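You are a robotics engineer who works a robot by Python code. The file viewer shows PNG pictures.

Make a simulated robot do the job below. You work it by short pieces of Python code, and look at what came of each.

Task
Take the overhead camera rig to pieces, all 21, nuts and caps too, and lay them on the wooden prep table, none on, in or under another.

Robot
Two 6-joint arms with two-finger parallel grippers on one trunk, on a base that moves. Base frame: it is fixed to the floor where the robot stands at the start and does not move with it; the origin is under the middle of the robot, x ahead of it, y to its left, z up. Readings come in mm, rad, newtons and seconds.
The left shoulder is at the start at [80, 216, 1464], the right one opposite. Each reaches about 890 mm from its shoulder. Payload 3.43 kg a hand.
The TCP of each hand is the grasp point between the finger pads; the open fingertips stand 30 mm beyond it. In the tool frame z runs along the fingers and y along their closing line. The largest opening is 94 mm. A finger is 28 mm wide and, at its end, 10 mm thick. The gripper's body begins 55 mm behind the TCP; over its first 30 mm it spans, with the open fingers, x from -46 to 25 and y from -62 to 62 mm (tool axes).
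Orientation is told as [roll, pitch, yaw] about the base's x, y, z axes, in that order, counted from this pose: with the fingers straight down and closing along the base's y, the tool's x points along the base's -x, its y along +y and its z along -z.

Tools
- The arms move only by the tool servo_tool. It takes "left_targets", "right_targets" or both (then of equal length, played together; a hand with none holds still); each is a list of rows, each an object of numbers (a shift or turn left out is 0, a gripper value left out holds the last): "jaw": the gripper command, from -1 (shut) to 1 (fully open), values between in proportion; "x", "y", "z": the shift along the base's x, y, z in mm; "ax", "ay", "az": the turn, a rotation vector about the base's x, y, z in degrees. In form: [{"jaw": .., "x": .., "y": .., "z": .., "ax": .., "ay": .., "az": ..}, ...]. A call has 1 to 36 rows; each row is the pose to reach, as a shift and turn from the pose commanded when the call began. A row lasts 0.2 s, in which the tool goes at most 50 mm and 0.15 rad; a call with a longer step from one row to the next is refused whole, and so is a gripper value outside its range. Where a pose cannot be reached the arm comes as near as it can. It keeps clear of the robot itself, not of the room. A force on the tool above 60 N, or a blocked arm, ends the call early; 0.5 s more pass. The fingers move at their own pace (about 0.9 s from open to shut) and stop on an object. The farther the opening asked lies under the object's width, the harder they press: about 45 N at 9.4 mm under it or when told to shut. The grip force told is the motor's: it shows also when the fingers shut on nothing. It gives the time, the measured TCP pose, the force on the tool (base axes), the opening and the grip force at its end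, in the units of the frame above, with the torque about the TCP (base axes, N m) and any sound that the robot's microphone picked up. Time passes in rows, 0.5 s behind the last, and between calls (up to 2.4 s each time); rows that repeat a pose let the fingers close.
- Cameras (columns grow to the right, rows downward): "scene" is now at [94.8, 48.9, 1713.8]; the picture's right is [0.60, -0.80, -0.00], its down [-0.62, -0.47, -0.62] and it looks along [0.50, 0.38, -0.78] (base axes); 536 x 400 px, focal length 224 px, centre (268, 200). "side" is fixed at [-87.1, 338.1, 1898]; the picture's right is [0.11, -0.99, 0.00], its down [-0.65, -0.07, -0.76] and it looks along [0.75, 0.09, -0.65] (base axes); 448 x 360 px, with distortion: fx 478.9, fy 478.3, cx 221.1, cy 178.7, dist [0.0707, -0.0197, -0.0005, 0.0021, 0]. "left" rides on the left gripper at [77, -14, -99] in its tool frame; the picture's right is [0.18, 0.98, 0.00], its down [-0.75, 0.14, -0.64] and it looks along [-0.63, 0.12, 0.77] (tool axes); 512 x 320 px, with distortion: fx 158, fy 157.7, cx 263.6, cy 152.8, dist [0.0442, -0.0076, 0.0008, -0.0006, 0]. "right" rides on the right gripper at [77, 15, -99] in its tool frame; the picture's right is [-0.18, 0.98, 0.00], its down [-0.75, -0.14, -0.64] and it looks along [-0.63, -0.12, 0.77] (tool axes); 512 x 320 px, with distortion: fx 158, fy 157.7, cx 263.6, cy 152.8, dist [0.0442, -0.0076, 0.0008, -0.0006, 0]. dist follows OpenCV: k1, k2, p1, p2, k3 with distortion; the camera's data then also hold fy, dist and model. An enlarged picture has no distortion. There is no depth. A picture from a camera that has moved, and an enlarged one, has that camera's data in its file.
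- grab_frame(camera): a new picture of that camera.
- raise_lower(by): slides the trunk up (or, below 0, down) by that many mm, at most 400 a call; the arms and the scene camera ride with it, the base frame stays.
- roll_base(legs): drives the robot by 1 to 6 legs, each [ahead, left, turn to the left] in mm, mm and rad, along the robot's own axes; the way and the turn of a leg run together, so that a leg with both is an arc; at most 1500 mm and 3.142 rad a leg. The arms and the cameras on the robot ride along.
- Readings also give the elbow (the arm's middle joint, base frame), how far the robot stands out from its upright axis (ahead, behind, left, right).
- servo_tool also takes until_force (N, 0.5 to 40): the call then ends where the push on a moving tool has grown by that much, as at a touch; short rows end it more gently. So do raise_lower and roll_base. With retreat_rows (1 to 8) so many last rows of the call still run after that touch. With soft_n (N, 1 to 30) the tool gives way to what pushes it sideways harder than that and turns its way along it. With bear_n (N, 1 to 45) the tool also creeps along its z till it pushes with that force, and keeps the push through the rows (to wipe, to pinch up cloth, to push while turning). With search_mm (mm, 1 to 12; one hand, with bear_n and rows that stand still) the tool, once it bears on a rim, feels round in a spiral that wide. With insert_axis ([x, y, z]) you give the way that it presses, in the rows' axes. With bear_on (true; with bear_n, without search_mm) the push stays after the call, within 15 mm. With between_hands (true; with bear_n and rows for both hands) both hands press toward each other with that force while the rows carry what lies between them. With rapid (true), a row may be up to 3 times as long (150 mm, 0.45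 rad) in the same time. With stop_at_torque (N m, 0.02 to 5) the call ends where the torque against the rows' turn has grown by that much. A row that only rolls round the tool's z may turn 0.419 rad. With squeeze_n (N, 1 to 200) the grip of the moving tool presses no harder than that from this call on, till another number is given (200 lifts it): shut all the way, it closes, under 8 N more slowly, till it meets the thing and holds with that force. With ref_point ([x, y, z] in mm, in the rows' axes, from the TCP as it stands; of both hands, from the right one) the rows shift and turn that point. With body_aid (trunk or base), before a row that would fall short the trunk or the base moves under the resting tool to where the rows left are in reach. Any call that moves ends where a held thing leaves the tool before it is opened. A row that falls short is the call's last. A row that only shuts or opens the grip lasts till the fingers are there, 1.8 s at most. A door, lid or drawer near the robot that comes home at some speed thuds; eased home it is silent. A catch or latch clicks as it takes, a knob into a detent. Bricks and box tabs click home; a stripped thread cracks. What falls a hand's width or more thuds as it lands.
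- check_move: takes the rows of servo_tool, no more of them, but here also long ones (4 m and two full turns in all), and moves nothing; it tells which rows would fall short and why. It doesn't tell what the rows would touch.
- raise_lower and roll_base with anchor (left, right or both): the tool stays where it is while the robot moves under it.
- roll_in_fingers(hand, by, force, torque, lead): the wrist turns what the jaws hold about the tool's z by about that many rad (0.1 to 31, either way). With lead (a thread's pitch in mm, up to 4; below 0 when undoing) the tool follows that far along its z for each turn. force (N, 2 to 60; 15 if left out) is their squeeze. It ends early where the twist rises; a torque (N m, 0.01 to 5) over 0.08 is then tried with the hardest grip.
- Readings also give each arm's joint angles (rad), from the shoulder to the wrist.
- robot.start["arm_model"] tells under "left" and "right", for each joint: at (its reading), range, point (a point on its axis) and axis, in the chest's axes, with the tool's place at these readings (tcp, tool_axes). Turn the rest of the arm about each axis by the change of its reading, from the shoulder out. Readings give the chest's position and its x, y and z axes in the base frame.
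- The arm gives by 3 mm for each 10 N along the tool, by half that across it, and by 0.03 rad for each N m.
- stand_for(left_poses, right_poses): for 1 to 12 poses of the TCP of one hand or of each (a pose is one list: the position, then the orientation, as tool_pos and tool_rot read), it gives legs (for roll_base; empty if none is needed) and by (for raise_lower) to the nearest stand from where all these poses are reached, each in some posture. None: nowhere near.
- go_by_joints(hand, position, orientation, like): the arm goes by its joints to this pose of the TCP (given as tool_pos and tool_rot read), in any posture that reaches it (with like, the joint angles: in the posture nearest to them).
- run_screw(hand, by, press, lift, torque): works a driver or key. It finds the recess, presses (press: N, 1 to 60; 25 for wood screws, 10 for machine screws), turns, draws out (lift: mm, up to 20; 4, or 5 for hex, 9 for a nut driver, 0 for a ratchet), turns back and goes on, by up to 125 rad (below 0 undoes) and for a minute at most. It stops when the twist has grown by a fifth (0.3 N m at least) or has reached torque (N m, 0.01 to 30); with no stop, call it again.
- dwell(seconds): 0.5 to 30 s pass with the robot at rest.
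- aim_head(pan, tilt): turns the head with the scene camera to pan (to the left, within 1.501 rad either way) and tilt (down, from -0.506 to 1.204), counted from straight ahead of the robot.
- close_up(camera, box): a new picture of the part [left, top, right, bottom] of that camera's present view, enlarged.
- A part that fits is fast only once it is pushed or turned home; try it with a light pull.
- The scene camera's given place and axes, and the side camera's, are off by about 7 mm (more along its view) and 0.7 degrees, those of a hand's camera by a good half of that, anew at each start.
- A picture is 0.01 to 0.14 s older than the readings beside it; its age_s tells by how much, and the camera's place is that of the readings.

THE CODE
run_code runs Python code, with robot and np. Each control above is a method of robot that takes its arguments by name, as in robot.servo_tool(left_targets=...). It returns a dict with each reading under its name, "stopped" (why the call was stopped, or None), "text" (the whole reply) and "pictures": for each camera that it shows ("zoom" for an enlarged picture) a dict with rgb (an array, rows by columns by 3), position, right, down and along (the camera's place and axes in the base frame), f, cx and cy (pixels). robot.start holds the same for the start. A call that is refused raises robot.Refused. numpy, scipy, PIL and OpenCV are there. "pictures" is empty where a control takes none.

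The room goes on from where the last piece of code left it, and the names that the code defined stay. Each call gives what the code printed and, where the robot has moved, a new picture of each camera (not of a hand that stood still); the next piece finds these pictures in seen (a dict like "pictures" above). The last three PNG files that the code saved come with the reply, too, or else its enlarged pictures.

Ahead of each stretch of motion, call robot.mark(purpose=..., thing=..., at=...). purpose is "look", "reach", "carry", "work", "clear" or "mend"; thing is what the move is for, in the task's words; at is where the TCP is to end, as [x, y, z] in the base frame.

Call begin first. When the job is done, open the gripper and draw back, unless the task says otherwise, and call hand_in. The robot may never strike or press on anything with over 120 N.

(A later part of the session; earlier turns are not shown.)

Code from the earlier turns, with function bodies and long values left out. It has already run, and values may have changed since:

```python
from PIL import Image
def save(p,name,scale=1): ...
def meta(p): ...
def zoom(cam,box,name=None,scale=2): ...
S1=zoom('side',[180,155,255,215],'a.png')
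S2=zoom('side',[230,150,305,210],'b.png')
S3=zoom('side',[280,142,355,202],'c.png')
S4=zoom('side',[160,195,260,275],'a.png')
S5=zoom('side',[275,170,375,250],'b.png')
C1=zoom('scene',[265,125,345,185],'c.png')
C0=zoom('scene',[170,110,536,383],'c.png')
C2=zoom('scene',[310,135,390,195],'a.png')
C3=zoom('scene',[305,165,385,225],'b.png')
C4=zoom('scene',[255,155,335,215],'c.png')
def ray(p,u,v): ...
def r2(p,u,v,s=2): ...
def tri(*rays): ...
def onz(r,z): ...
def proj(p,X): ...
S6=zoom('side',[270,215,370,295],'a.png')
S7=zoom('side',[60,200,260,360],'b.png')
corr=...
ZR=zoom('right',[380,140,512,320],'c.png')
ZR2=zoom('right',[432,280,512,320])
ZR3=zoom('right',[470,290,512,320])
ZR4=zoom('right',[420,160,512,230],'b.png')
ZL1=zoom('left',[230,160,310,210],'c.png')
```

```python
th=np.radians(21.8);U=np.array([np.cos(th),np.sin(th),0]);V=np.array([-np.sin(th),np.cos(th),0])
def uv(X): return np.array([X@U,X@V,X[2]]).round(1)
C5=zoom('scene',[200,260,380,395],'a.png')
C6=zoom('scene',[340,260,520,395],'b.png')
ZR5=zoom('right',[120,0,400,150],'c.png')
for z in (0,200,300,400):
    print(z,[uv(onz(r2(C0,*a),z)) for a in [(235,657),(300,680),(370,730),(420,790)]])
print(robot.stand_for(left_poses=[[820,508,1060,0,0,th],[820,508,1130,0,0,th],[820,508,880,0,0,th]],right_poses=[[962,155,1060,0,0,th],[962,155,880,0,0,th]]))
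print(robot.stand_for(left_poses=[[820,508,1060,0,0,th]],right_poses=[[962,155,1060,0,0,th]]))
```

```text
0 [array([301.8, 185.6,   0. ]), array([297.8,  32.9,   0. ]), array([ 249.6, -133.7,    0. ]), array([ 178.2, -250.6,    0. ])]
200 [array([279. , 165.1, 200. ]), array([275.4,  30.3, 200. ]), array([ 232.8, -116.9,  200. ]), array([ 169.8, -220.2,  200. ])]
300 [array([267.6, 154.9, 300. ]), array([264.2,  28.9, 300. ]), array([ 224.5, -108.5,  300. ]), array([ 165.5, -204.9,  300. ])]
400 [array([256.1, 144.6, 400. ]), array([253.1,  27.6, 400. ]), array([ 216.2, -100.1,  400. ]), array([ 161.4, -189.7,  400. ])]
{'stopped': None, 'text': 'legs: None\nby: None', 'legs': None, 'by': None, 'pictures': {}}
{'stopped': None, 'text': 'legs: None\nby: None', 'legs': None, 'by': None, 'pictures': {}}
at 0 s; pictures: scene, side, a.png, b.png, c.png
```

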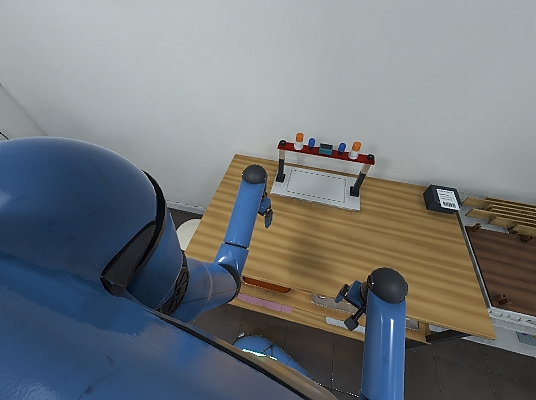

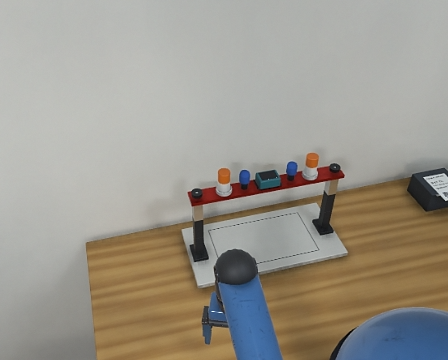

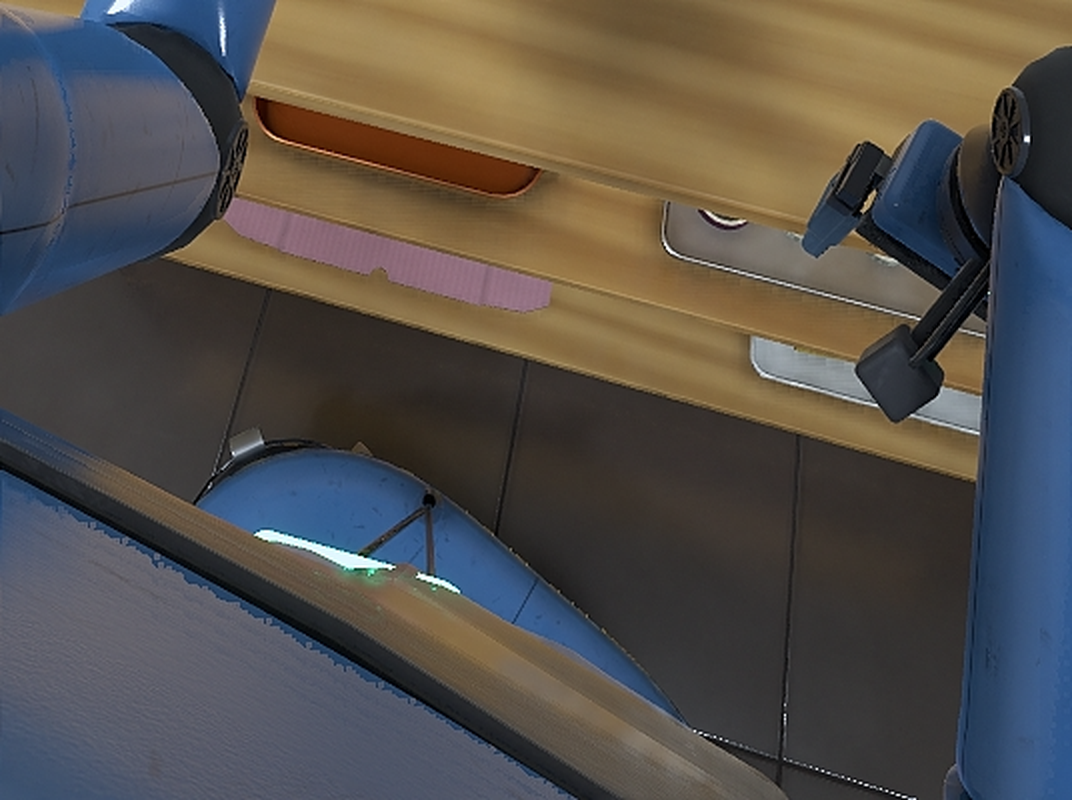

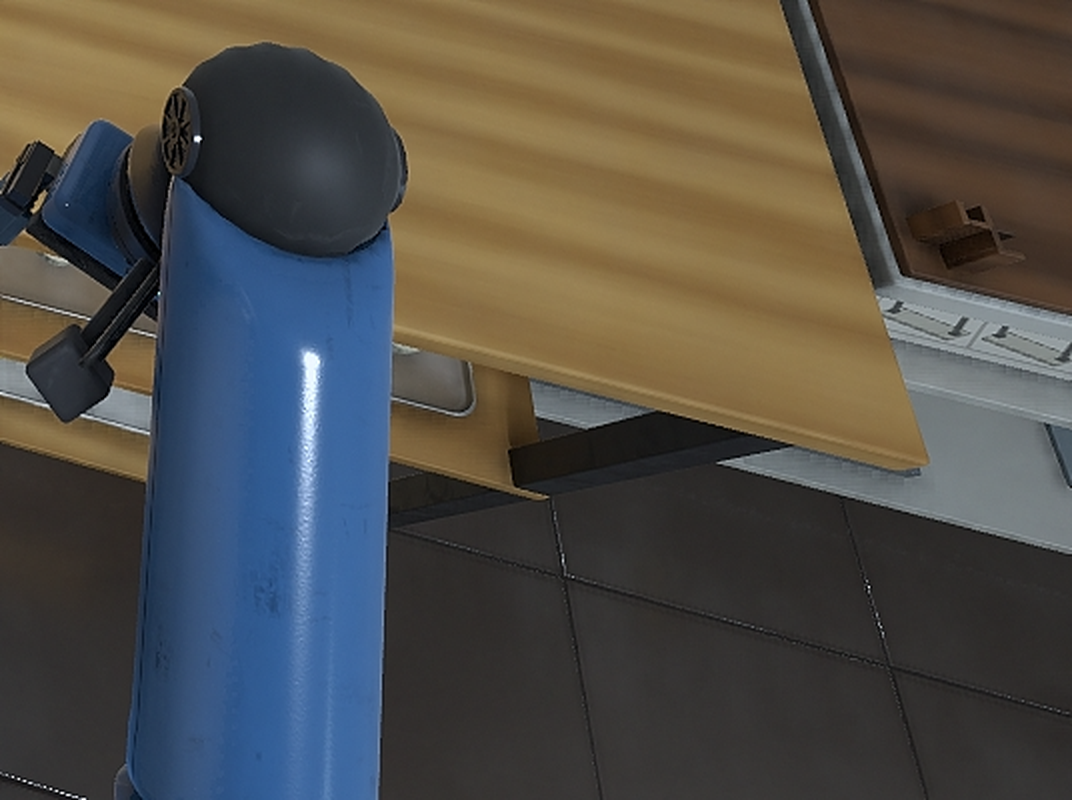

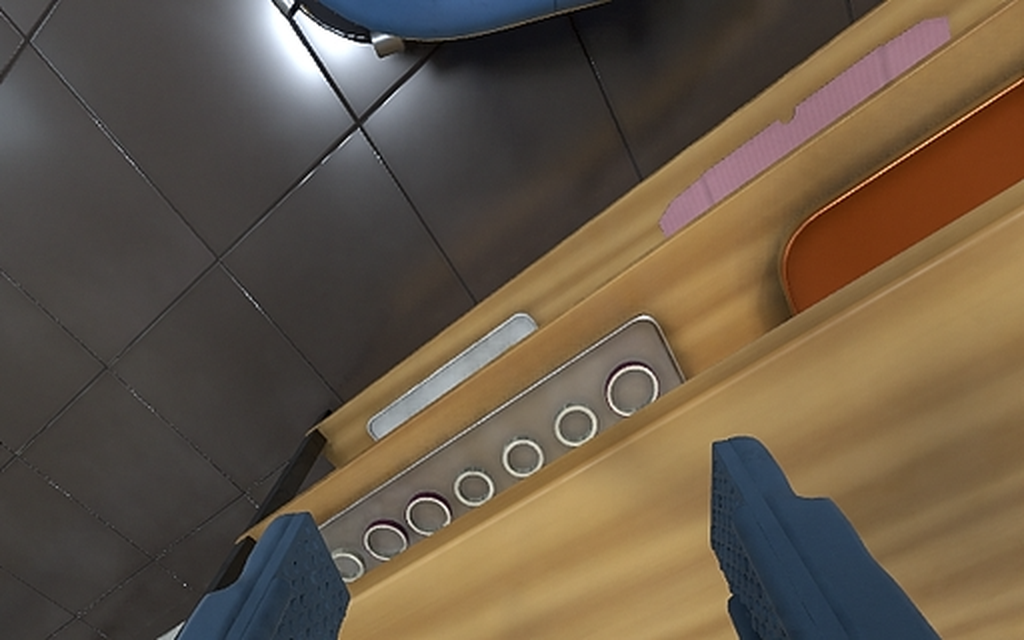

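```python
from scipy.optimize import least_squares
from scipy.spatial.transform import Rotation as Rot
P0=dict(x0=885,y0=330,yaw=21.8,zt=810,Lb=210,Wb=23,hb=240,hb0=230,bp=190,wp=12,h1=95,h2=163,hn=255,bl=120,hl=305,ra=75,rb=143,hp=15,pa=110,pb=220,sa=15,sb=22,hc=267,a0=0,hf=27,fa=30,fb=22,bm=70)
PT={
'FLtop':'-Wb,Lb,hb','FLbot':'-Wb,Lb,hb0','BL':'Wb,Lb,hb','nutL':'0,bp,hn','orL':'0,bl,hl',
'FRtop':'-Wb,-Lb,hb','FRbot':'-Wb,-Lb,hb0','nutR':'0,-bp,hn','orR':'0,-bl,hl','BR':'Wb,-Lb,hb',
'scrBL':'sa,sb,hc','scrBR':'sa,-sb,hc','scrFL':'-sa,sb,hc','scrFR':'-sa,-sb,hc',
'pR_tanFL':'-wp,-bp+wp,h2','pR_tanFR':'-wp,-bp-wp,h2','pR_midFL':'-wp,-bp+wp,h1','pR_midFR':'-wp,-bp-wp,h1',
'pL_tanFL':'-wp,bp+wp,h2','pL_tanFR':'-wp,bp-wp,h2','pL_midFL':'-wp,bp+wp,h1','pL_midFR':'-wp,bp-wp,h1',
'rectBL':'a0+ra,rb,hp','rectBR':'a0+ra,-rb,hp','rectFL':'a0-ra,rb,hp','rectFR':'a0-ra,-rb,hp',
'plFLt':'a0-pa,pb,hp','plFLb':'a0-pa,pb,0','plFRt':'a0-pa,-pb,hp','plFRb':'a0-pa,-pb,0','plBLt':'a0+pa,pb,hp','plBRt':'a0+pa,-pb,hp'}
OBS=[]
def ob(cam,p,n,u,v,s=2,w=1): OBS.append((cam,meta(p),n,u/s,v/s,w))
for n,p,a,q,b in corr:
    if n in PT: ob('side',p,n,*a);ob('scene',q,n,*b)
ob('scene',C4,'rectFL',420,481);ob('scene',C3,'rectFR',521,498);ob('side',S6,'rectFR',442,313)
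ob('scene',C3,'plFRt',734,602);ob('side',S6,'plFRt',696,331);ob('scene',C3,'plFRb',723,625);ob('side',S6,'plFRb',690,360)
ob('scene',C4,'plFLt',208,497);ob('scene',C4,'plFLb',209,520);ob('side',S7,'plFLt',617,386);ob('side',S7,'plFLb',619,399)
ob('side',S4,'plBLt',190,306);ob('side',S5,'plBRt',375,290)
ob('right',ZR4,'rectFL',532,272);ob('right',ZR4,'rectBL',479,506);ob('right',ZR4,'plFLt',906,116);ob('right',ZR4,'plFLb',850,81);ob('right',ZR4,'pL_midFR',946,593)
ob('left',ZL1,'plFLt',753,283);ob('left',ZL1,'plFLb',746,236)
CAMS=['scene','side','left','right']
CE={c:np.zeros(6) for c in CAMS}
def fix(cam,p,e=None):
    e=CE[cam] if e is None else e
    R=np.stack([p['right'],p['down'],p['along']],1)
    R2=R@Rot.from_rotvec(np.radians(e[3:])).as_matrix()
    q=dict(p);q['position']=np.array(p['position'])+R@e[:3];q['right'],q['down'],q['along']=R2.T
    return q
def rigpt(P,a,b,h):
    t=np.radians(P['yaw']);return np.array([P['x0']+a*np.cos(t)-b*np.sin(t),P['y0']+a*np.sin(t)+b*np.cos(t),P['zt']+h])
EXTRA=[]
def ba(show=True):
    global P
    keys=list(P0);code={n:compile(s,'','eval') for n,s in PT.items()}
    def res(x,det=False):
        P=dict(zip(keys,x));E={c:x[len(keys)+6*i:len(keys)+6*i+6] for i,c in enumerate(CAMS)}
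        r=[];D=[]
        for cam,p,n,u,v,w in OBS:
            X=rigpt(P,*eval(code[n],{},P)) if isinstance(n,str) else (n(P) if callable(n) else n)
            q=fix(cam,p,E[cam]);o,d=ray(q,u,v)
            e=np.cross(X-o,d);r+=list(e/0.5*w);D.append((cam,n,round(float(np.linalg.norm(e)),1)))
        for c in CAMS:
            k=1 if c in('scene','side') else .55
            r+=list(E[c]/(k*np.array([4,4,6,.45,.45,.45])))
        r+=[(P[k]-P0[k])/100 for k in keys]
        for f in EXTRA: r+=list(np.atleast_1d(f(P)))
        return D if det else np.array(r)
    s=least_squares(res,np.r_[[P0[k] for k in keys],np.concatenate([CE[c] for c in CAMS])])
    sd=np.sqrt(np.diag(np.linalg.inv(s.jac.T@s.jac)))
    P=dict(zip(keys,s.x))
    for i,c in enumerate(CAMS): CE[c]=s.x[len(keys)+6*i:len(keys)+6*i+6]
    if show:
        print({k:(round(float(P[k]),1),round(float(sd[i]),1)) for i,k in enumerate(keys)})
        print({c:CE[c].round(2) for c in CAMS}); print('cost',s.cost,[d for d in res(s.x,True) if d[2]>1.0])
ba()
print(uv(rigpt(P,0,0,0)))
c5=fix('scene',C5);c6=fix('scene',C6);zr5=fix('right',ZR5)
print('notch',uv(tri(r2(c5,379,268),r2(zr5,790,120))[0]))
print('shelf1 corner',uv(tri(r2(c6,551,497),r2(zr5,236,541))[0]))
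print('table FR',uv(onz(r2(c6,930,462),P['zt'])),uv(onz(r2(c5,260,85),P['zt'])))
for z in (100,150,200,250,300): print(z,'shelf0',uv(onz(r2(c5,530,358),z)),uv(onz(r2(zr5,640,183),z)),'base',onz(r2(c5,538,577),z),onz(r2(zr5,553,12),z),onz(r2(c5,248,440),z),onz(r2(zr5,386,46),z))
```

```text
{'x0': (898.6, 5.6), 'y0': (321.7, 2.6), 'yaw': (22.4, 0.2), 'zt': (803.6, 4.7), 'Lb': (216.2, 1.4), 'Wb': (23.8, 0.4), 'hb': (242.1, 1.7), 'hb0': (232.0, 1.7), 'bp': (196.1, 1.3), 'wp': (12.2, 0.1), 'h1': (94.8, 1.0), 'h2': (163.4, 1.3), 'hn': (257.2, 1.8), 'bl': (122.7, 0.8), 'hl': (309.0, 2.1), 'ra': (81.2, 0.6), 'rb': (147.3, 1.0), 'hp': (14.1, 0.4), 'pa': (109.9, 0.8), 'pb': (225.7, 1.4), 'sa': (15.9, 0.3), 'sb': (22.9, 0.2), 'hc': (270.1, 1.8), 'a0': (0.0, 0.7), 'hf': (27.0, 100.0), 'fa': (30.0, 100.0), 'fb': (22.0, 100.0), 'bm': (70.0, 100.0)}
{'scene': array([ 4.18, -0.28,  4.23, -0.49,  0.22,  0.04]), 'side': array([-0.21, -0.83,  0.33,  0.13,  0.1 , -0.31]), 'left': array([ 0.32,  0.88, -0.83, -0.08,  0.03,  0.01]), 'right': array([-0.04, -1.69, -1.39,  0.18, -0.01, -0.05])}
cost 28.44154911419175 []
[953.8 -35.  803.6]
notch [464.9 130.3  93.3]
shelf1 corner [ 442.4 -744.4  406. ]
table FR [ 419.9 -733.5  803.6] [400.9 187.1 803.6]
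100 shelf0 [420.3 -52.7 100. ] [418.4 -65.7 100. ] base [252.3  -7.3 100. ] [225.6   2.8 100. ] [168.1 300.4 100. ] [ 216.9 -202.8  100. ]
150 shelf0 [410.6 -50.9 150. ] [410.7 -70.5 150. ] base [247.6  -5.6 150. ] [229.5   0.  150. ] [166.  292.5 150. ] [ 221.3 -195.2  150. ]
200 shelf0 [401.  -49.1 200. ] [402.9 -75.2 200. ] base [242.8  -3.9 200. ] [233.5  -2.7 200. ] [163.9 284.7 200. ] [ 225.7 -187.6  200. ]
250 shelf0 [391.4 -47.2 250. ] [395.2 -80.  250. ] base [238.1  -2.2 250. ] [237.5  -5.4 250. ] [161.7 276.8 250. ] [ 230.1 -180.   250. ]
300 shelf0 [381.7 -45.4 300. ] [387.4 -84.7 300. ] base [233.4  -0.5 300. ] [241.5  -8.1 300. ] [159.6 269.  300. ] [ 234.5 -172.4  300. ]
at 0 s; pictures: none, as the robot has not moved
```

```python
th=np.radians(22.5);U=np.array([np.cos(th),np.sin(th),0]);V=np.array([-np.sin(th),np.cos(th),0]);Zh=np.array([0,0,1.])
def W(u,v,z): return u*U+v*V+z*Zh
print(uv(rigpt(P,0,0,0)))
AM=robot.start['arm_model']
ST={k:v for k,v in robot.start.items()}
def upd(r):
    for k,v in r.items():
        if k not in('pictures',): ST[k]=v
    return r
def fk(h,q,chest=None,Rc=None,allp=False):
    m=AM[h];R=np.eye(3);t=np.zeros(3);pts=[]
    for i in range(7):
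        a=np.array(m['axis'][i]);p=np.array(m['point'][i]);pts.append(R@p+t)
        if np.linalg.norm(a)<.5: continue
        Ri=Rot.from_rotvec(a/np.linalg.norm(a)*(q[i]-m['at'][i])).as_matrix()
        t=R@(p-Ri@p)+t;R=R@Ri
    pos=R@np.array(m['tcp'])+t;Rt=R@np.array(m['tool_axes']).T
    chest=np.array(ST['chest position']) if chest is None else chest
    Rc=np.array(ST['chest axes']).T if Rc is None else Rc
    if allp: return [Rc@p+chest for p in pts+[pos]]
    return Rc@pos+chest,Rc@Rt
def ik(h,pos,R,q0=None,chest=None,Rc=None):
    m=AM[h];idx=[0,1,3,4,5,6];lo=np.array([m['range'][i][0] for i in idx]);hi=np.array([m['range'][i][1] for i in idx])
    q0=np.array(ST[h+'_joint angles'] if q0 is None else q0,float)
    def f(x):
        q=np.zeros(7);q[idx]=x;p,Rr=fk(h,q,chest,Rc)
        return np.r_[p-pos,200*Rot.from_matrix(Rr@R.T).as_rotvec()]
    s=least_squares(f,np.clip(q0[idx],lo+1e-3,hi-1e-3),bounds=(lo,hi))
    q=np.zeros(7);q[idx]=s.x
    return q.round(2),round(float(np.linalg.norm(s.fun)),1)
R0=np.diag([-1.,1,-1])
def Rof(rpy): return Rot.from_euler('xyz',rpy).as_matrix()@R0
def rpyof(R): return Rot.from_matrix(R@R0.T).as_euler('xyz')
def ori(yaw=0,pitch=0,spin=0):
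    # yaw from table normal (deg), pitch: fingers lean forward (deg), spin about the tool's axis
    return Rot.from_euler('z',np.degrees(th)+yaw,degrees=True).as_matrix()@Rot.from_euler('y',-pitch,degrees=True).as_matrix()@Rot.from_euler('z',spin,degrees=True).as_matrix()@R0
def pose(h): return np.array(ST[h+'_tool_pos'],float),Rof(ST[h+'_tool_rot'])
def rep(r,hs=('left','right')):
    print('t',r.get('t'),'stopped:',r.get('stopped'),'| chest z',r.get('chest position',[0,0,0])[2],[ (k,v) for k,v in r.items() if k not in robot.start])
    for h in hs:
        print(' ',h,'uvz',uv(np.array(ST[h+'_tool_pos'])),'rot',np.degrees(ST[h+'_tool_rot']).round(1),'F',uv(np.array(ST[h+'_wrist_force'])),'T',ST[h+'_wrist_torque'],'w',ST[h+'_gripper_width'],'g',ST[h+'_grip_force'],'q',ST[h+'_joint angles'])
tg=W(145,-46,0);a=th/2
leg=np.array([[np.cos(a),np.sin(a)],[-np.sin(a),np.cos(a)]])@tg[:2]/(np.sin(a)/a)
print(leg)
robot.mark(purpose='reach',thing='overhead camera rig',at=list(W(611,326,1000)))
r=upd(robot.roll_base(legs=[[float(leg[0]),float(leg[1]),float(th)]]));print(r['text'])
r=upd(robot.aim_head(pan=0,tilt=0.85));rep(r)
```

```text
[953.3 -46.7 803.6]
[152.16387002 -16.93664342]
t: 1.8
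left_tool_pos: [438.6, 539.4, 998.3]
left_tool_rot: [-0.002, 0.002, 0.399]
left_wrist_force: [0.2, 0.4, -0.4]
left_wrist_torque: [0.0, 0.03, 0.01]
left_gripper_width: 93.9
left_grip_force: 0.1
left_joint angles: [0.386, 0.202, 0.0, 1.765, 0.0, -1.969, -0.386]
left_elbow: [217.5, 321.3, 1119.1]
right_tool_pos: [532.4, 105.3, 997.6]
right_tool_rot: [0.002, -0.001, 0.398]
right_wrist_force: [-0.2, 0.6, 0.1]
right_wrist_torque: [-0.02, -0.02, -0.03]
right_gripper_width: 94.2
right_grip_force: 0.1
right_joint angles: [-0.461, 0.0, 0.0, 2.016, 0.002, -2.011, 0.463]
right_elbow: [333.4, -127.9, 1101.1]
trunk travel left (down, up): [-795.0, 45.0]
robot x, y, heading: [151.6, 15.5, 0.398]
stands out: [519.0, 396.0, 435.0, 353.0]
chest position: [154.7, 15.4, 1463.8]
chest axes: [[0.9214, 0.3887, -0.0025], [-0.3887, 0.9214, -0.0008], [0.002, 0.0017, 1.0]]
head pan, tilt: [0.648, 0.895]
t 3.2 stopped: None | chest z 1464.3 []
  left uvz [609.4 329.6 997.8] rot [ 0.   0.  22.9] F [ 1.3 -0.1  0.5] T [-0.02, -0.02, -0.02] w 93.9 g 0.0 q [0.384, 0.202, 0.0, 1.765, 0.0, -1.967, -0.384]
  right uvz [ 530.7 -107.1 1000.3] rot [ 0.3 -0.1 22.7] F [-0.3 -0.4 -0.7] T [0.03, -0.03, -0.01] w 94.2 g 0.0 q [-0.461, -0.002, 0.0, 2.016, 0.002, -2.011, 0.463]
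at 3 s; pictures: scene, right, left, side
```

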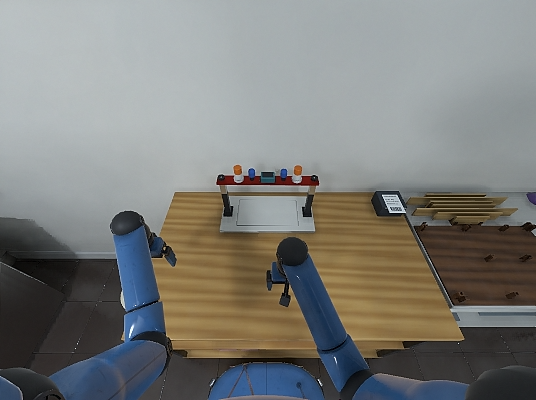

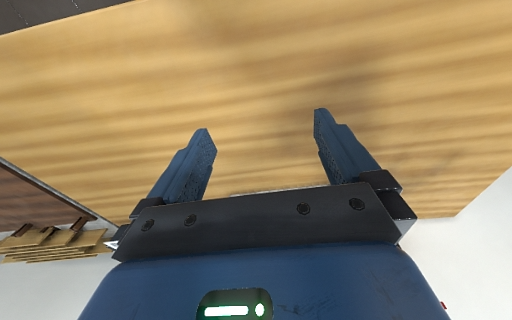

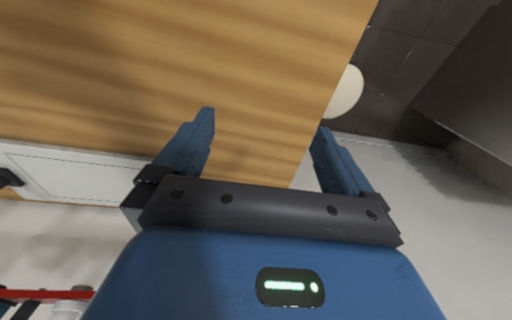

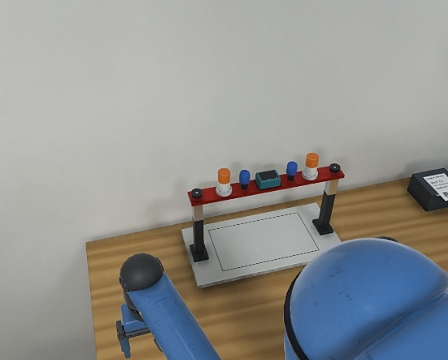

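```python
ZL2=zoom('left',[10,275,110,320])
Image.fromarray(ZL2['rgb'][::-1,::-1]).resize((1024,640),Image.LANCZOS).save('a.png')
D1=zoom('scene',[205,160,305,235],'b.png')
D2=zoom('scene',[235,160,335,235],'c.png')
print(meta(D1))
```

```text
{'position': array([ 256.6,   58.1, 1717.4]), 'right': array([ 3.903e-01, -9.207e-01,  1.000e-04]), 'down': array([-0.6929, -0.2938, -0.6584]), 'along': array([ 0.6062,  0.2569, -0.7526]), 'f': 1197.6, 'cx': 337.3, 'cy': 213.3, 'age_s': 0.033}
at 3 s; pictures: a.png, b.png, c.png
```

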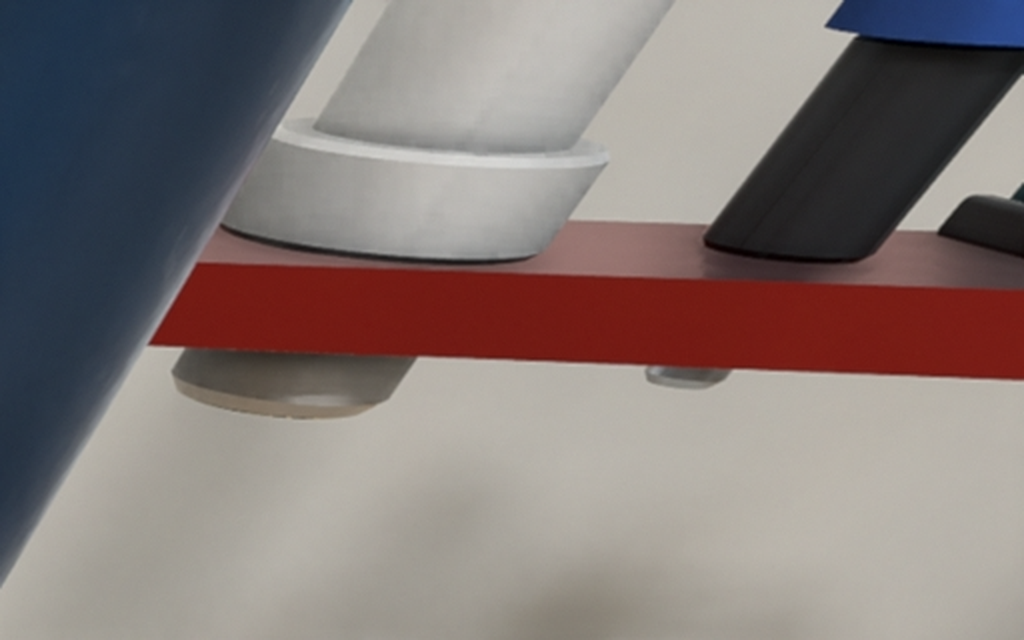

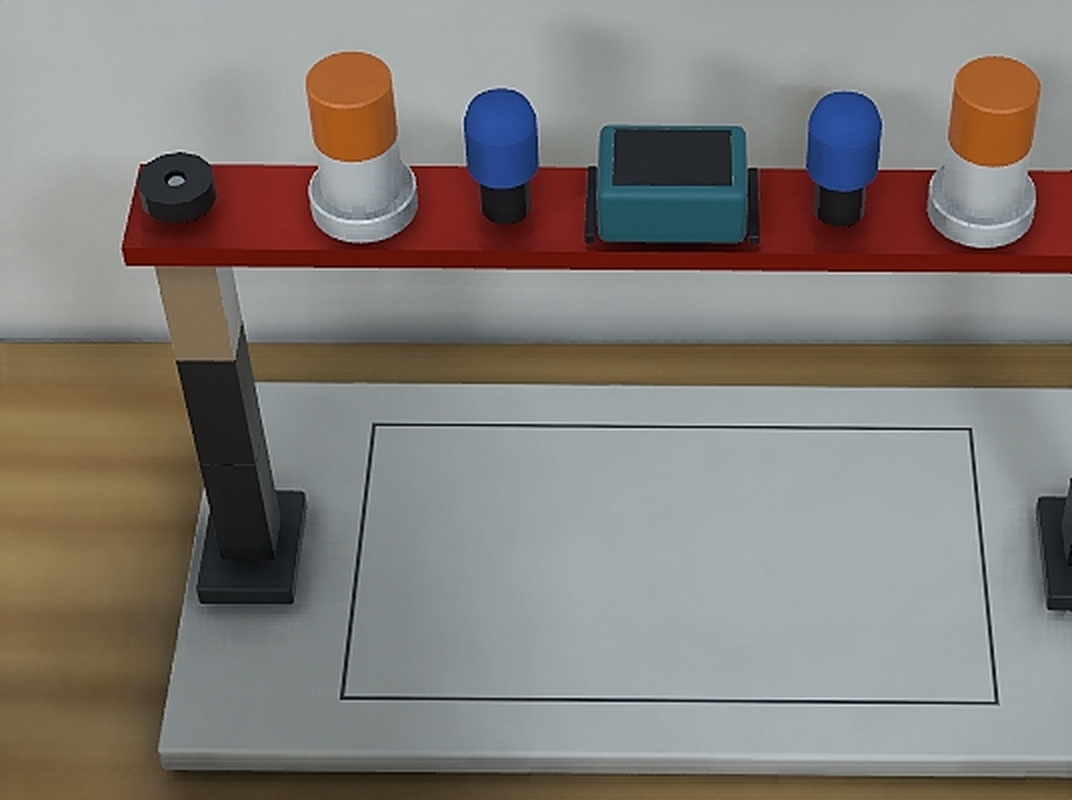

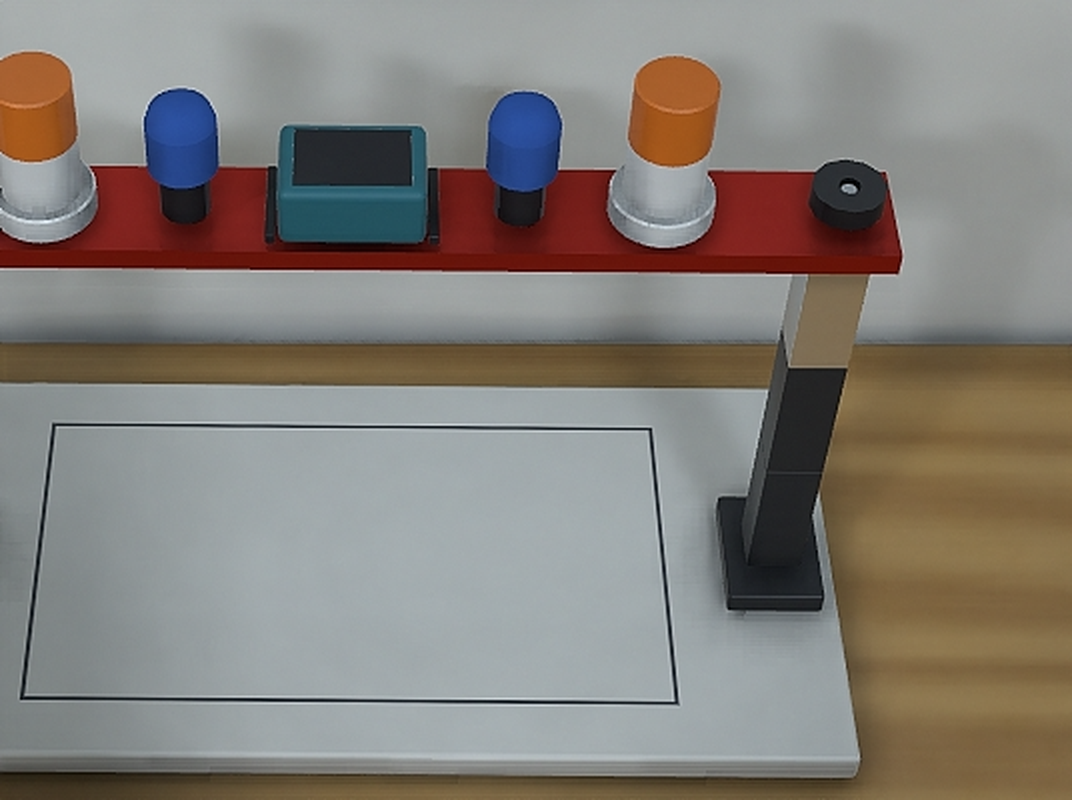

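```python
for n,a in dict(FLtop=(122,246),FLbot=(126,265),BL=(140,165),nutL=(175,178),orL=(349,80),scrBL=(615,130),scrBR=(731,131),scrFL=(613,184),scrFR=(733,185),pL_tanFL=(176,360),pL_tanFR=(236,361),pL_midFL=(199,464),pL_midFR=(256,465),rectBL=(373,424),rectBR=(971,429),rectFL=(342,698),rectFR=(998,703),plFLt=(158,753),plFLb=(162,769)).items(): ob('scene',D1,n,*a)
for n,a in dict(FRtop=(902,255),FRbot=(898,274),BR=(887,172),nutR=(850,185),orR=(677,84),pR_tanFL=(788,367),pR_tanFR=(848,368),pR_midFL=(766,472),pR_midFR=(823,473),plFRt=(861,761),plFRb=(857,778)).items(): ob('scene',D2,n,*a)
ba();print(uv(rigpt(P,0,0,0)))
ZL3=zoom('left',[0,130,140,220],'a.png')
S8=zoom('side',[180,225,270,297],'b.png')
ch=np.array(ST['chest position']);print('chest',uv(ch))
for dz in (0,-60,-120,-160):
    print(dz,[ik('left',W(953,150,872),ori(0,p),chest=ch+dz*Zh) for p in (50,60)])
for uu in (800,820,840,860,880,900):
    print(uu,[(z,ik('left',W(uu,150,z),ori(),chest=ch+45*Zh)[1],ik('left',W(uu,-46,z),ori(),chest=ch+45*Zh)[1]) for z in (940,1000,1050,1100,1150,1200)])
```

```text
{'x0': (893.5, 3.4), 'y0': (321.5, 2.2), 'yaw': (22.4, 0.1), 'zt': (808.5, 3.6), 'Lb': (214.6, 0.6), 'Wb': (23.5, 0.2), 'hb': (239.9, 1.1), 'hb0': (229.7, 1.1), 'bp': (194.7, 0.5), 'wp': (12.2, 0.1), 'h1': (94.0, 0.8), 'h2': (162.0, 0.9), 'hn': (254.9, 1.1), 'bl': (121.7, 0.4), 'hl': (306.2, 1.2), 'ra': (80.6, 0.3), 'rb': (146.2, 0.5), 'hp': (13.9, 0.4), 'pa': (109.4, 0.4), 'pb': (224.0, 0.7), 'sa': (15.6, 0.2), 'sb': (22.8, 0.2), 'hc': (267.7, 1.1), 'a0': (0.1, 0.6), 'hf': (27.0, 100.0), 'fa': (30.0, 100.0), 'fb': (22.0, 100.0), 'bm': (70.0, 100.0)}
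{'scene': array([ 2.3 ,  1.12,  7.68, -0.41,  0.27,  0.02]), 'side': array([ 0.34,  1.7 ,  4.11,  0.19,  0.1 , -0.31]), 'left': array([ 0.41,  1.45, -1.08, -0.13,  0.04,  0.01]), 'right': array([ 0.73, -1.36, -3.32,  0.19,  0.13, -0.01])}
cost 40.78397608852447 []
[948.6 -44.9 808.5]
chest [ 146.2  -45.9 1464.3]
0 [(array([-0.04,  0.79,  0.  ,  0.22, -0.15, -0.13,  0.17]), 50.3), (array([-0.04,  0.75,  0.  ,  0.22,  0.58,  0.04, -0.56]), 52.8)]
-60 [(array([-0.04,  0.86,  0.  ,  0.22, -0.13, -0.2 ,  0.15]), 14.2), (array([-0.04,  0.81,  0.  ,  0.22, -1.89, -0.03,  1.91]), 15.0)]
-120 [(array([-0.04,  0.71,  0.  ,  0.68, -0.05, -0.53,  0.07]), 0.0), (array([-0.04,  0.65,  0.  ,  0.7 , -0.1 , -0.31,  0.12]), 0.0)]
-160 [(array([-0.04,  0.67,  0.  ,  0.89, -0.04, -0.69,  0.06]), 0.0), (array([-0.04,  0.6 ,  0.  ,  0.92, -0.07, -0.48,  0.08]), 0.0)]
800 [(940, 0.0, 23.2), (1000, 0.0, 1.5), (1050, 0.0, 0.0), (1100, 0.0, 0.0), (1150, 0.0, 0.0), (1200, 20.2, 0.0)]
820 [(940, 10.9, 35.6), (1000, 0.0, 13.9), (1050, 0.0, 0.0), (1100, 0.0, 0.0), (1150, 0.0, 0.0), (1200, 6.5, 0.0)]
840 [(940, 24.0, 48.3), (1000, 2.2, 26.6), (1050, 0.0, 11.8), (1100, 0.0, 0.0), (1150, 0.0, 0.0), (1200, 0.0, 0.0)]
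860 [(940, 37.2, 61.1), (1000, 15.5, 39.4), (1050, 0.6, 24.6), (1100, 0.0, 12.7), (1150, 0.0, 3.4), (1200, 0.0, 0.0)]
880 [(940, 50.6, 74.1), (1000, 28.9, 52.5), (1050, 14.1, 37.7), (1100, 2.1, 25.8), (1150, 0.0, 16.5), (1200, 0.0, 9.9)]
900 [(940, 64.2, 87.4), (1000, 42.6, 65.8), (1050, 27.8, 51.0), (1100, 15.8, 39.0), (1150, 6.5, 29.8), (1200, 0.0, 23.2)]
at 3 s; pictures: a.png, b.png
```

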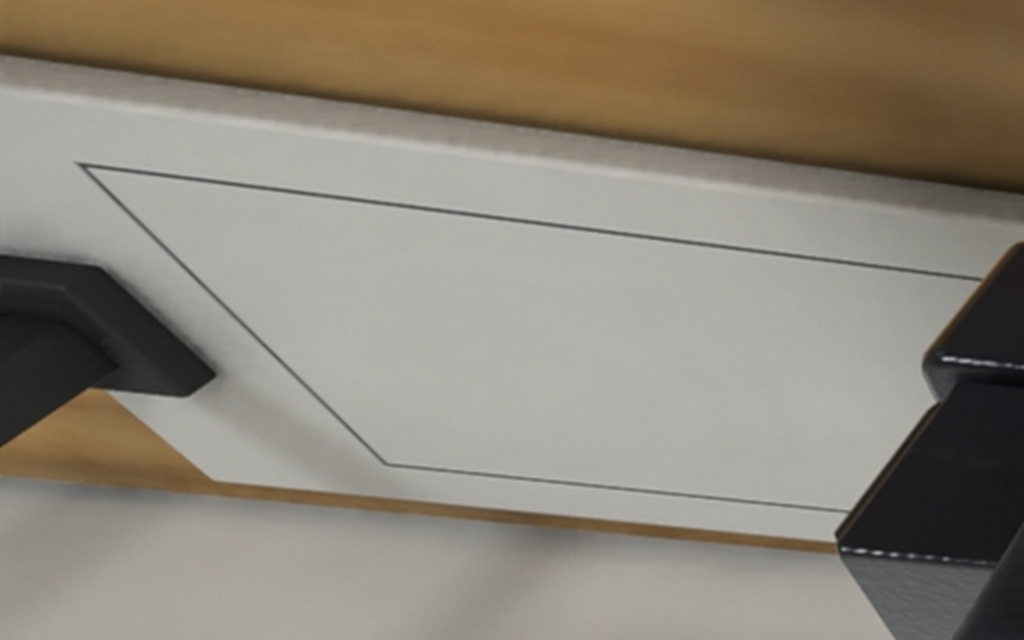

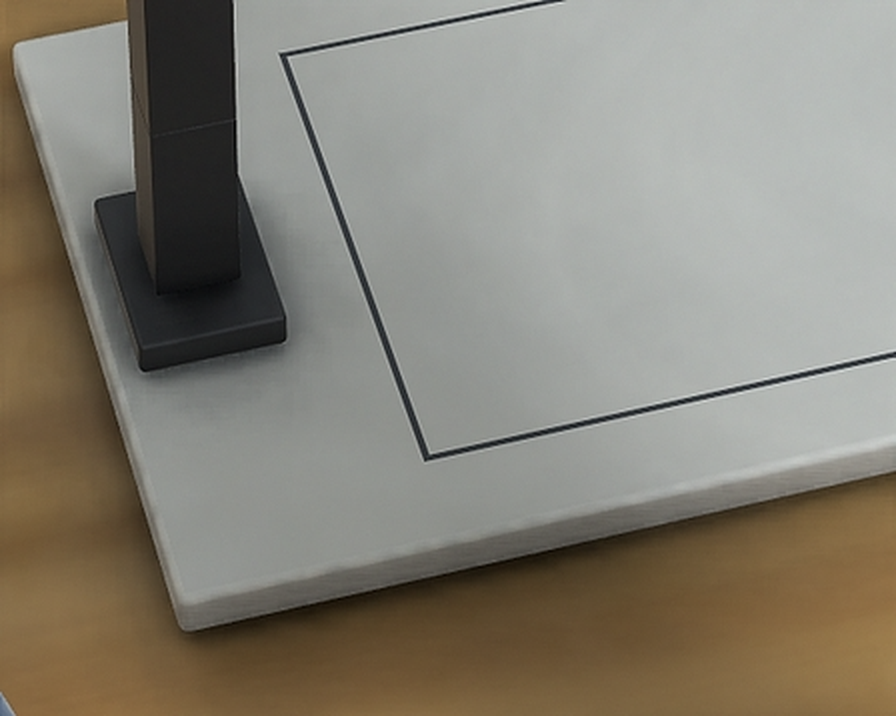

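```python
ob('left',ZL3,'rectFR',80,164);ob('left',ZL3,'rectBR',386,464);ob('left',ZL3,'plBRt',213,482);ob('side',S8,'rectFL',427,458);ob('side',S8,'rectBL',283,55)
from scipy.ndimage import gaussian_filter1d
from scipy.spatial.transform import Slerp
CMD={h:pose(h) for h in('left','right')};JAW={'left':1.,'right':1.}
def jw(mm): return float(np.clip(mm/47.-1,-1,1))
def dense(h,wps,blend):
    # waypoints (pos,R or None,jaw or None) -> dense rounded path
    p,R=CMD[h];j=JAW[h];Ps=[p];Qs=[Rot.from_matrix(R).as_quat()];Js=[j]
    for w in wps:
        p2=np.array(w[0],float);R2=R if len(w)<2 or w[1] is None else w[1];j2=j if len(w)<3 or w[2] is None else w[2]
        rv=Rot.from_matrix(R2@R.T).as_rotvec();n=int(max(2,np.linalg.norm(p2-p),np.linalg.norm(rv)*330))
        for s in np.linspace(0,1,n+1)[1:]:
            Ps.append(p+(p2-p)*s);q=(Rot.from_rotvec(rv*s)*Rot.from_matrix(R)).as_quat()
            Qs.append(q if q@Qs[-1]>0 else -q);Js.append(j+(j2-j)*s)
        p,R,j=p2,R2,j2
    A=np.c_[np.array(Ps),np.array(Qs)]
    if blend>0 and len(wps)>1:
        k=min(len(A)-1,int(4*blend));B=np.r_[2*A[0]-A[k:0:-1],A,2*A[-1]-A[-2:-k-2:-1]]
        A=gaussian_filter1d(B,blend,axis=0,truncate=k/blend)[k:-k]
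    Rr=Rot.from_quat(A[:,3:]);ds=np.maximum(np.linalg.norm(np.diff(A[:,:3],axis=0),axis=1),(Rr[1:]*Rr[:-1].inv()).magnitude()*335)
    return A,np.array(Js),np.r_[0,np.cumsum(ds+1e-9)]
def prof(n):
    t=(np.arange(n)+.5);v=np.minimum(1,np.minimum(t/1.6,(n-t)/2.0));return np.cumsum(v)/v.sum()
def plan(paths,speed=46,blend=14):
    D={h:dense(h,w,blend) for h,w in paths.items()};L=max(d[2][-1] for d in D.values())
    n=1
    while np.diff(np.r_[0,prof(n)]).max()*L>speed: n+=1
    out={}
    for h,(A,J,s) in D.items():
        si=prof(n)*s[-1];B=np.stack([np.interp(si,s,A[:,k]) for k in range(7)],1);j=np.interp(si,s,J)
        out[h]=[(B[i,:3],Rot.from_quat(B[i,3:]).as_matrix(),float(j[i])) for i in range(n)]
    return out
def torows(h,seq):
    p0,R0_=CMD[h];rows=[]
    for p,R,j in seq:
        d=p-p0;a=np.degrees(Rot.from_matrix(R@R0_.T).as_rotvec())
        rows.append(dict(jaw=float(np.clip(j,-1,1)),x=float(d[0]),y=float(d[1]),z=float(d[2]),ax=float(a[0]),ay=float(a[1]),az=float(a[2])))
    return rows
def play(seqs,quiet=False,**kw):
    n=len(next(iter(seqs.values())))
    for i in range(0,n,36):
        r=upd(robot.servo_tool(**{h+'_targets':torows(h,s[i:i+36]) for h,s in seqs.items()},**kw))
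        for h,s in seqs.items():
            e=s[i:i+36][-1];JAW[h]=e[2]
            CMD[h]=pose(h) if r['stopped'] else (e[0].copy(),e[1].copy())
        if r['stopped']: break
    if not quiet or r['stopped']: rep(r,list(seqs))
    ex=[l for l in r['text'].split('\n') if l.split(':')[0] not in robot.start]
    if ex: print('  >>',ex)
    return r
def chk(speed=46,blend=14,**paths):
    s=plan(paths,speed,blend);n=len(next(iter(s.values())));k=int(np.ceil(n/36))
    r=robot.check_move(**{h+'_targets':torows(h,q[::-1][::k][::-1]) for h,q in s.items()});print('check',n,r['text']);return r
def mv(left=None,right=None,speed=46,blend=14,quiet=False,**kw):
    paths={h:w for h,w in(('left',left),('right',right)) if w is not None}
    return play(plan(paths,speed,blend),quiet,**kw)
def mark(p,t,at): robot.mark(purpose=p,thing=t,at=[float(x) for x in at])
mark('reach','overhead camera rig',W(870,150,895))
r=upd(robot.raise_lower(by=-120));rep(r)
CMD={h:pose(h) for h in('left','right')}
pl=dict(left=[(W(870,150,895),ori(0,52),jw(66))],right=[(W(870,-240,895),ori(0,52),jw(66))])
c=chk(**pl);print(c)
```

```text
t 5.3 stopped: None | chest z 1343.8 []
  left uvz [608.7 330.3 880.3] rot [ 0.   0.  22.9] F [-0.9  0.4 -0.4] T [-0.02, 0.0, -0.04] w 93.9 g 0.1 q [0.386, 0.204, 0.0, 1.763, 0.0, -1.967, -0.386]
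  right uvz [ 529.5 -107.3  879.6] rot [ 0.3 -0.1 22.7] F [-0.9 -0.2  0.5] T [0.02, 0.02, -0.02] w 94.2 g 0.1 q [-0.461, 0.0, 0.0, 2.016, 0.002, -2.011, 0.463]
check 10 every row is in reach
{'stopped': None, 'text': 'every row is in reach', 'every row is in reach': '', 'pictures': {}}
at 5 s; pictures: scene, right, left, side
```

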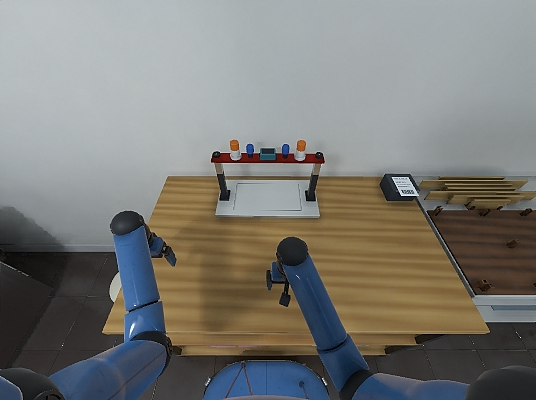

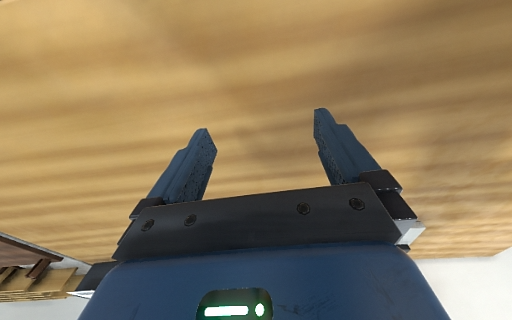

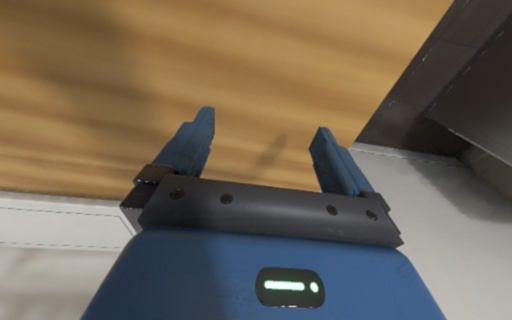

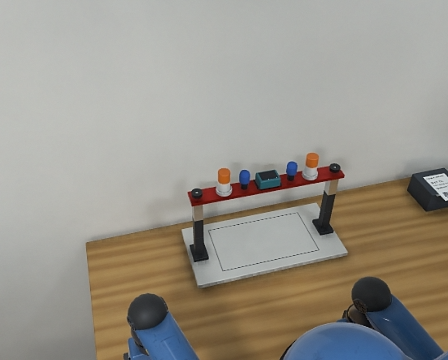

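```python
r=mv(**pl)
HL=zoom('left',[110,30,410,220],'a.png');HR=zoom('right',[110,30,410,220],'b.png')
```

```text
t 7.8 stopped: None | chest z 1343.7 [("left joints allow a turn about the tool's z of", [2.967, -2.967]), ("right joints allow a turn about the tool's z of", [2.967, -2.967])]
  left uvz [868.4 147.9 895. ] rot [  0.1 -52.   22.1] F [ 0.3  0.1 -0.2] T [0.02, -0.02, 0.01] w 65.9 g 0.1 q [-0.052, 0.367, 0.0, 1.326, -0.047, -0.787, 0.058]
  right uvz [ 870.6 -240.4  893.6] rot [ -0.1 -51.9  22.5] F [-0.1  0.5  0.2] T [0.01, 0.0, 0.04] w 65.8 g 0.1 q [-0.035, 0.363, 0.0, 1.33, -0.047, -0.787, 0.059]
  >> ["left joints allow a turn about the tool's z of: [2.967, -2.967]", "right joints allow a turn about the tool's z of: [2.967, -2.967]"]
at 8 s; pictures: scene, right, left, side, a.png, b.png
```

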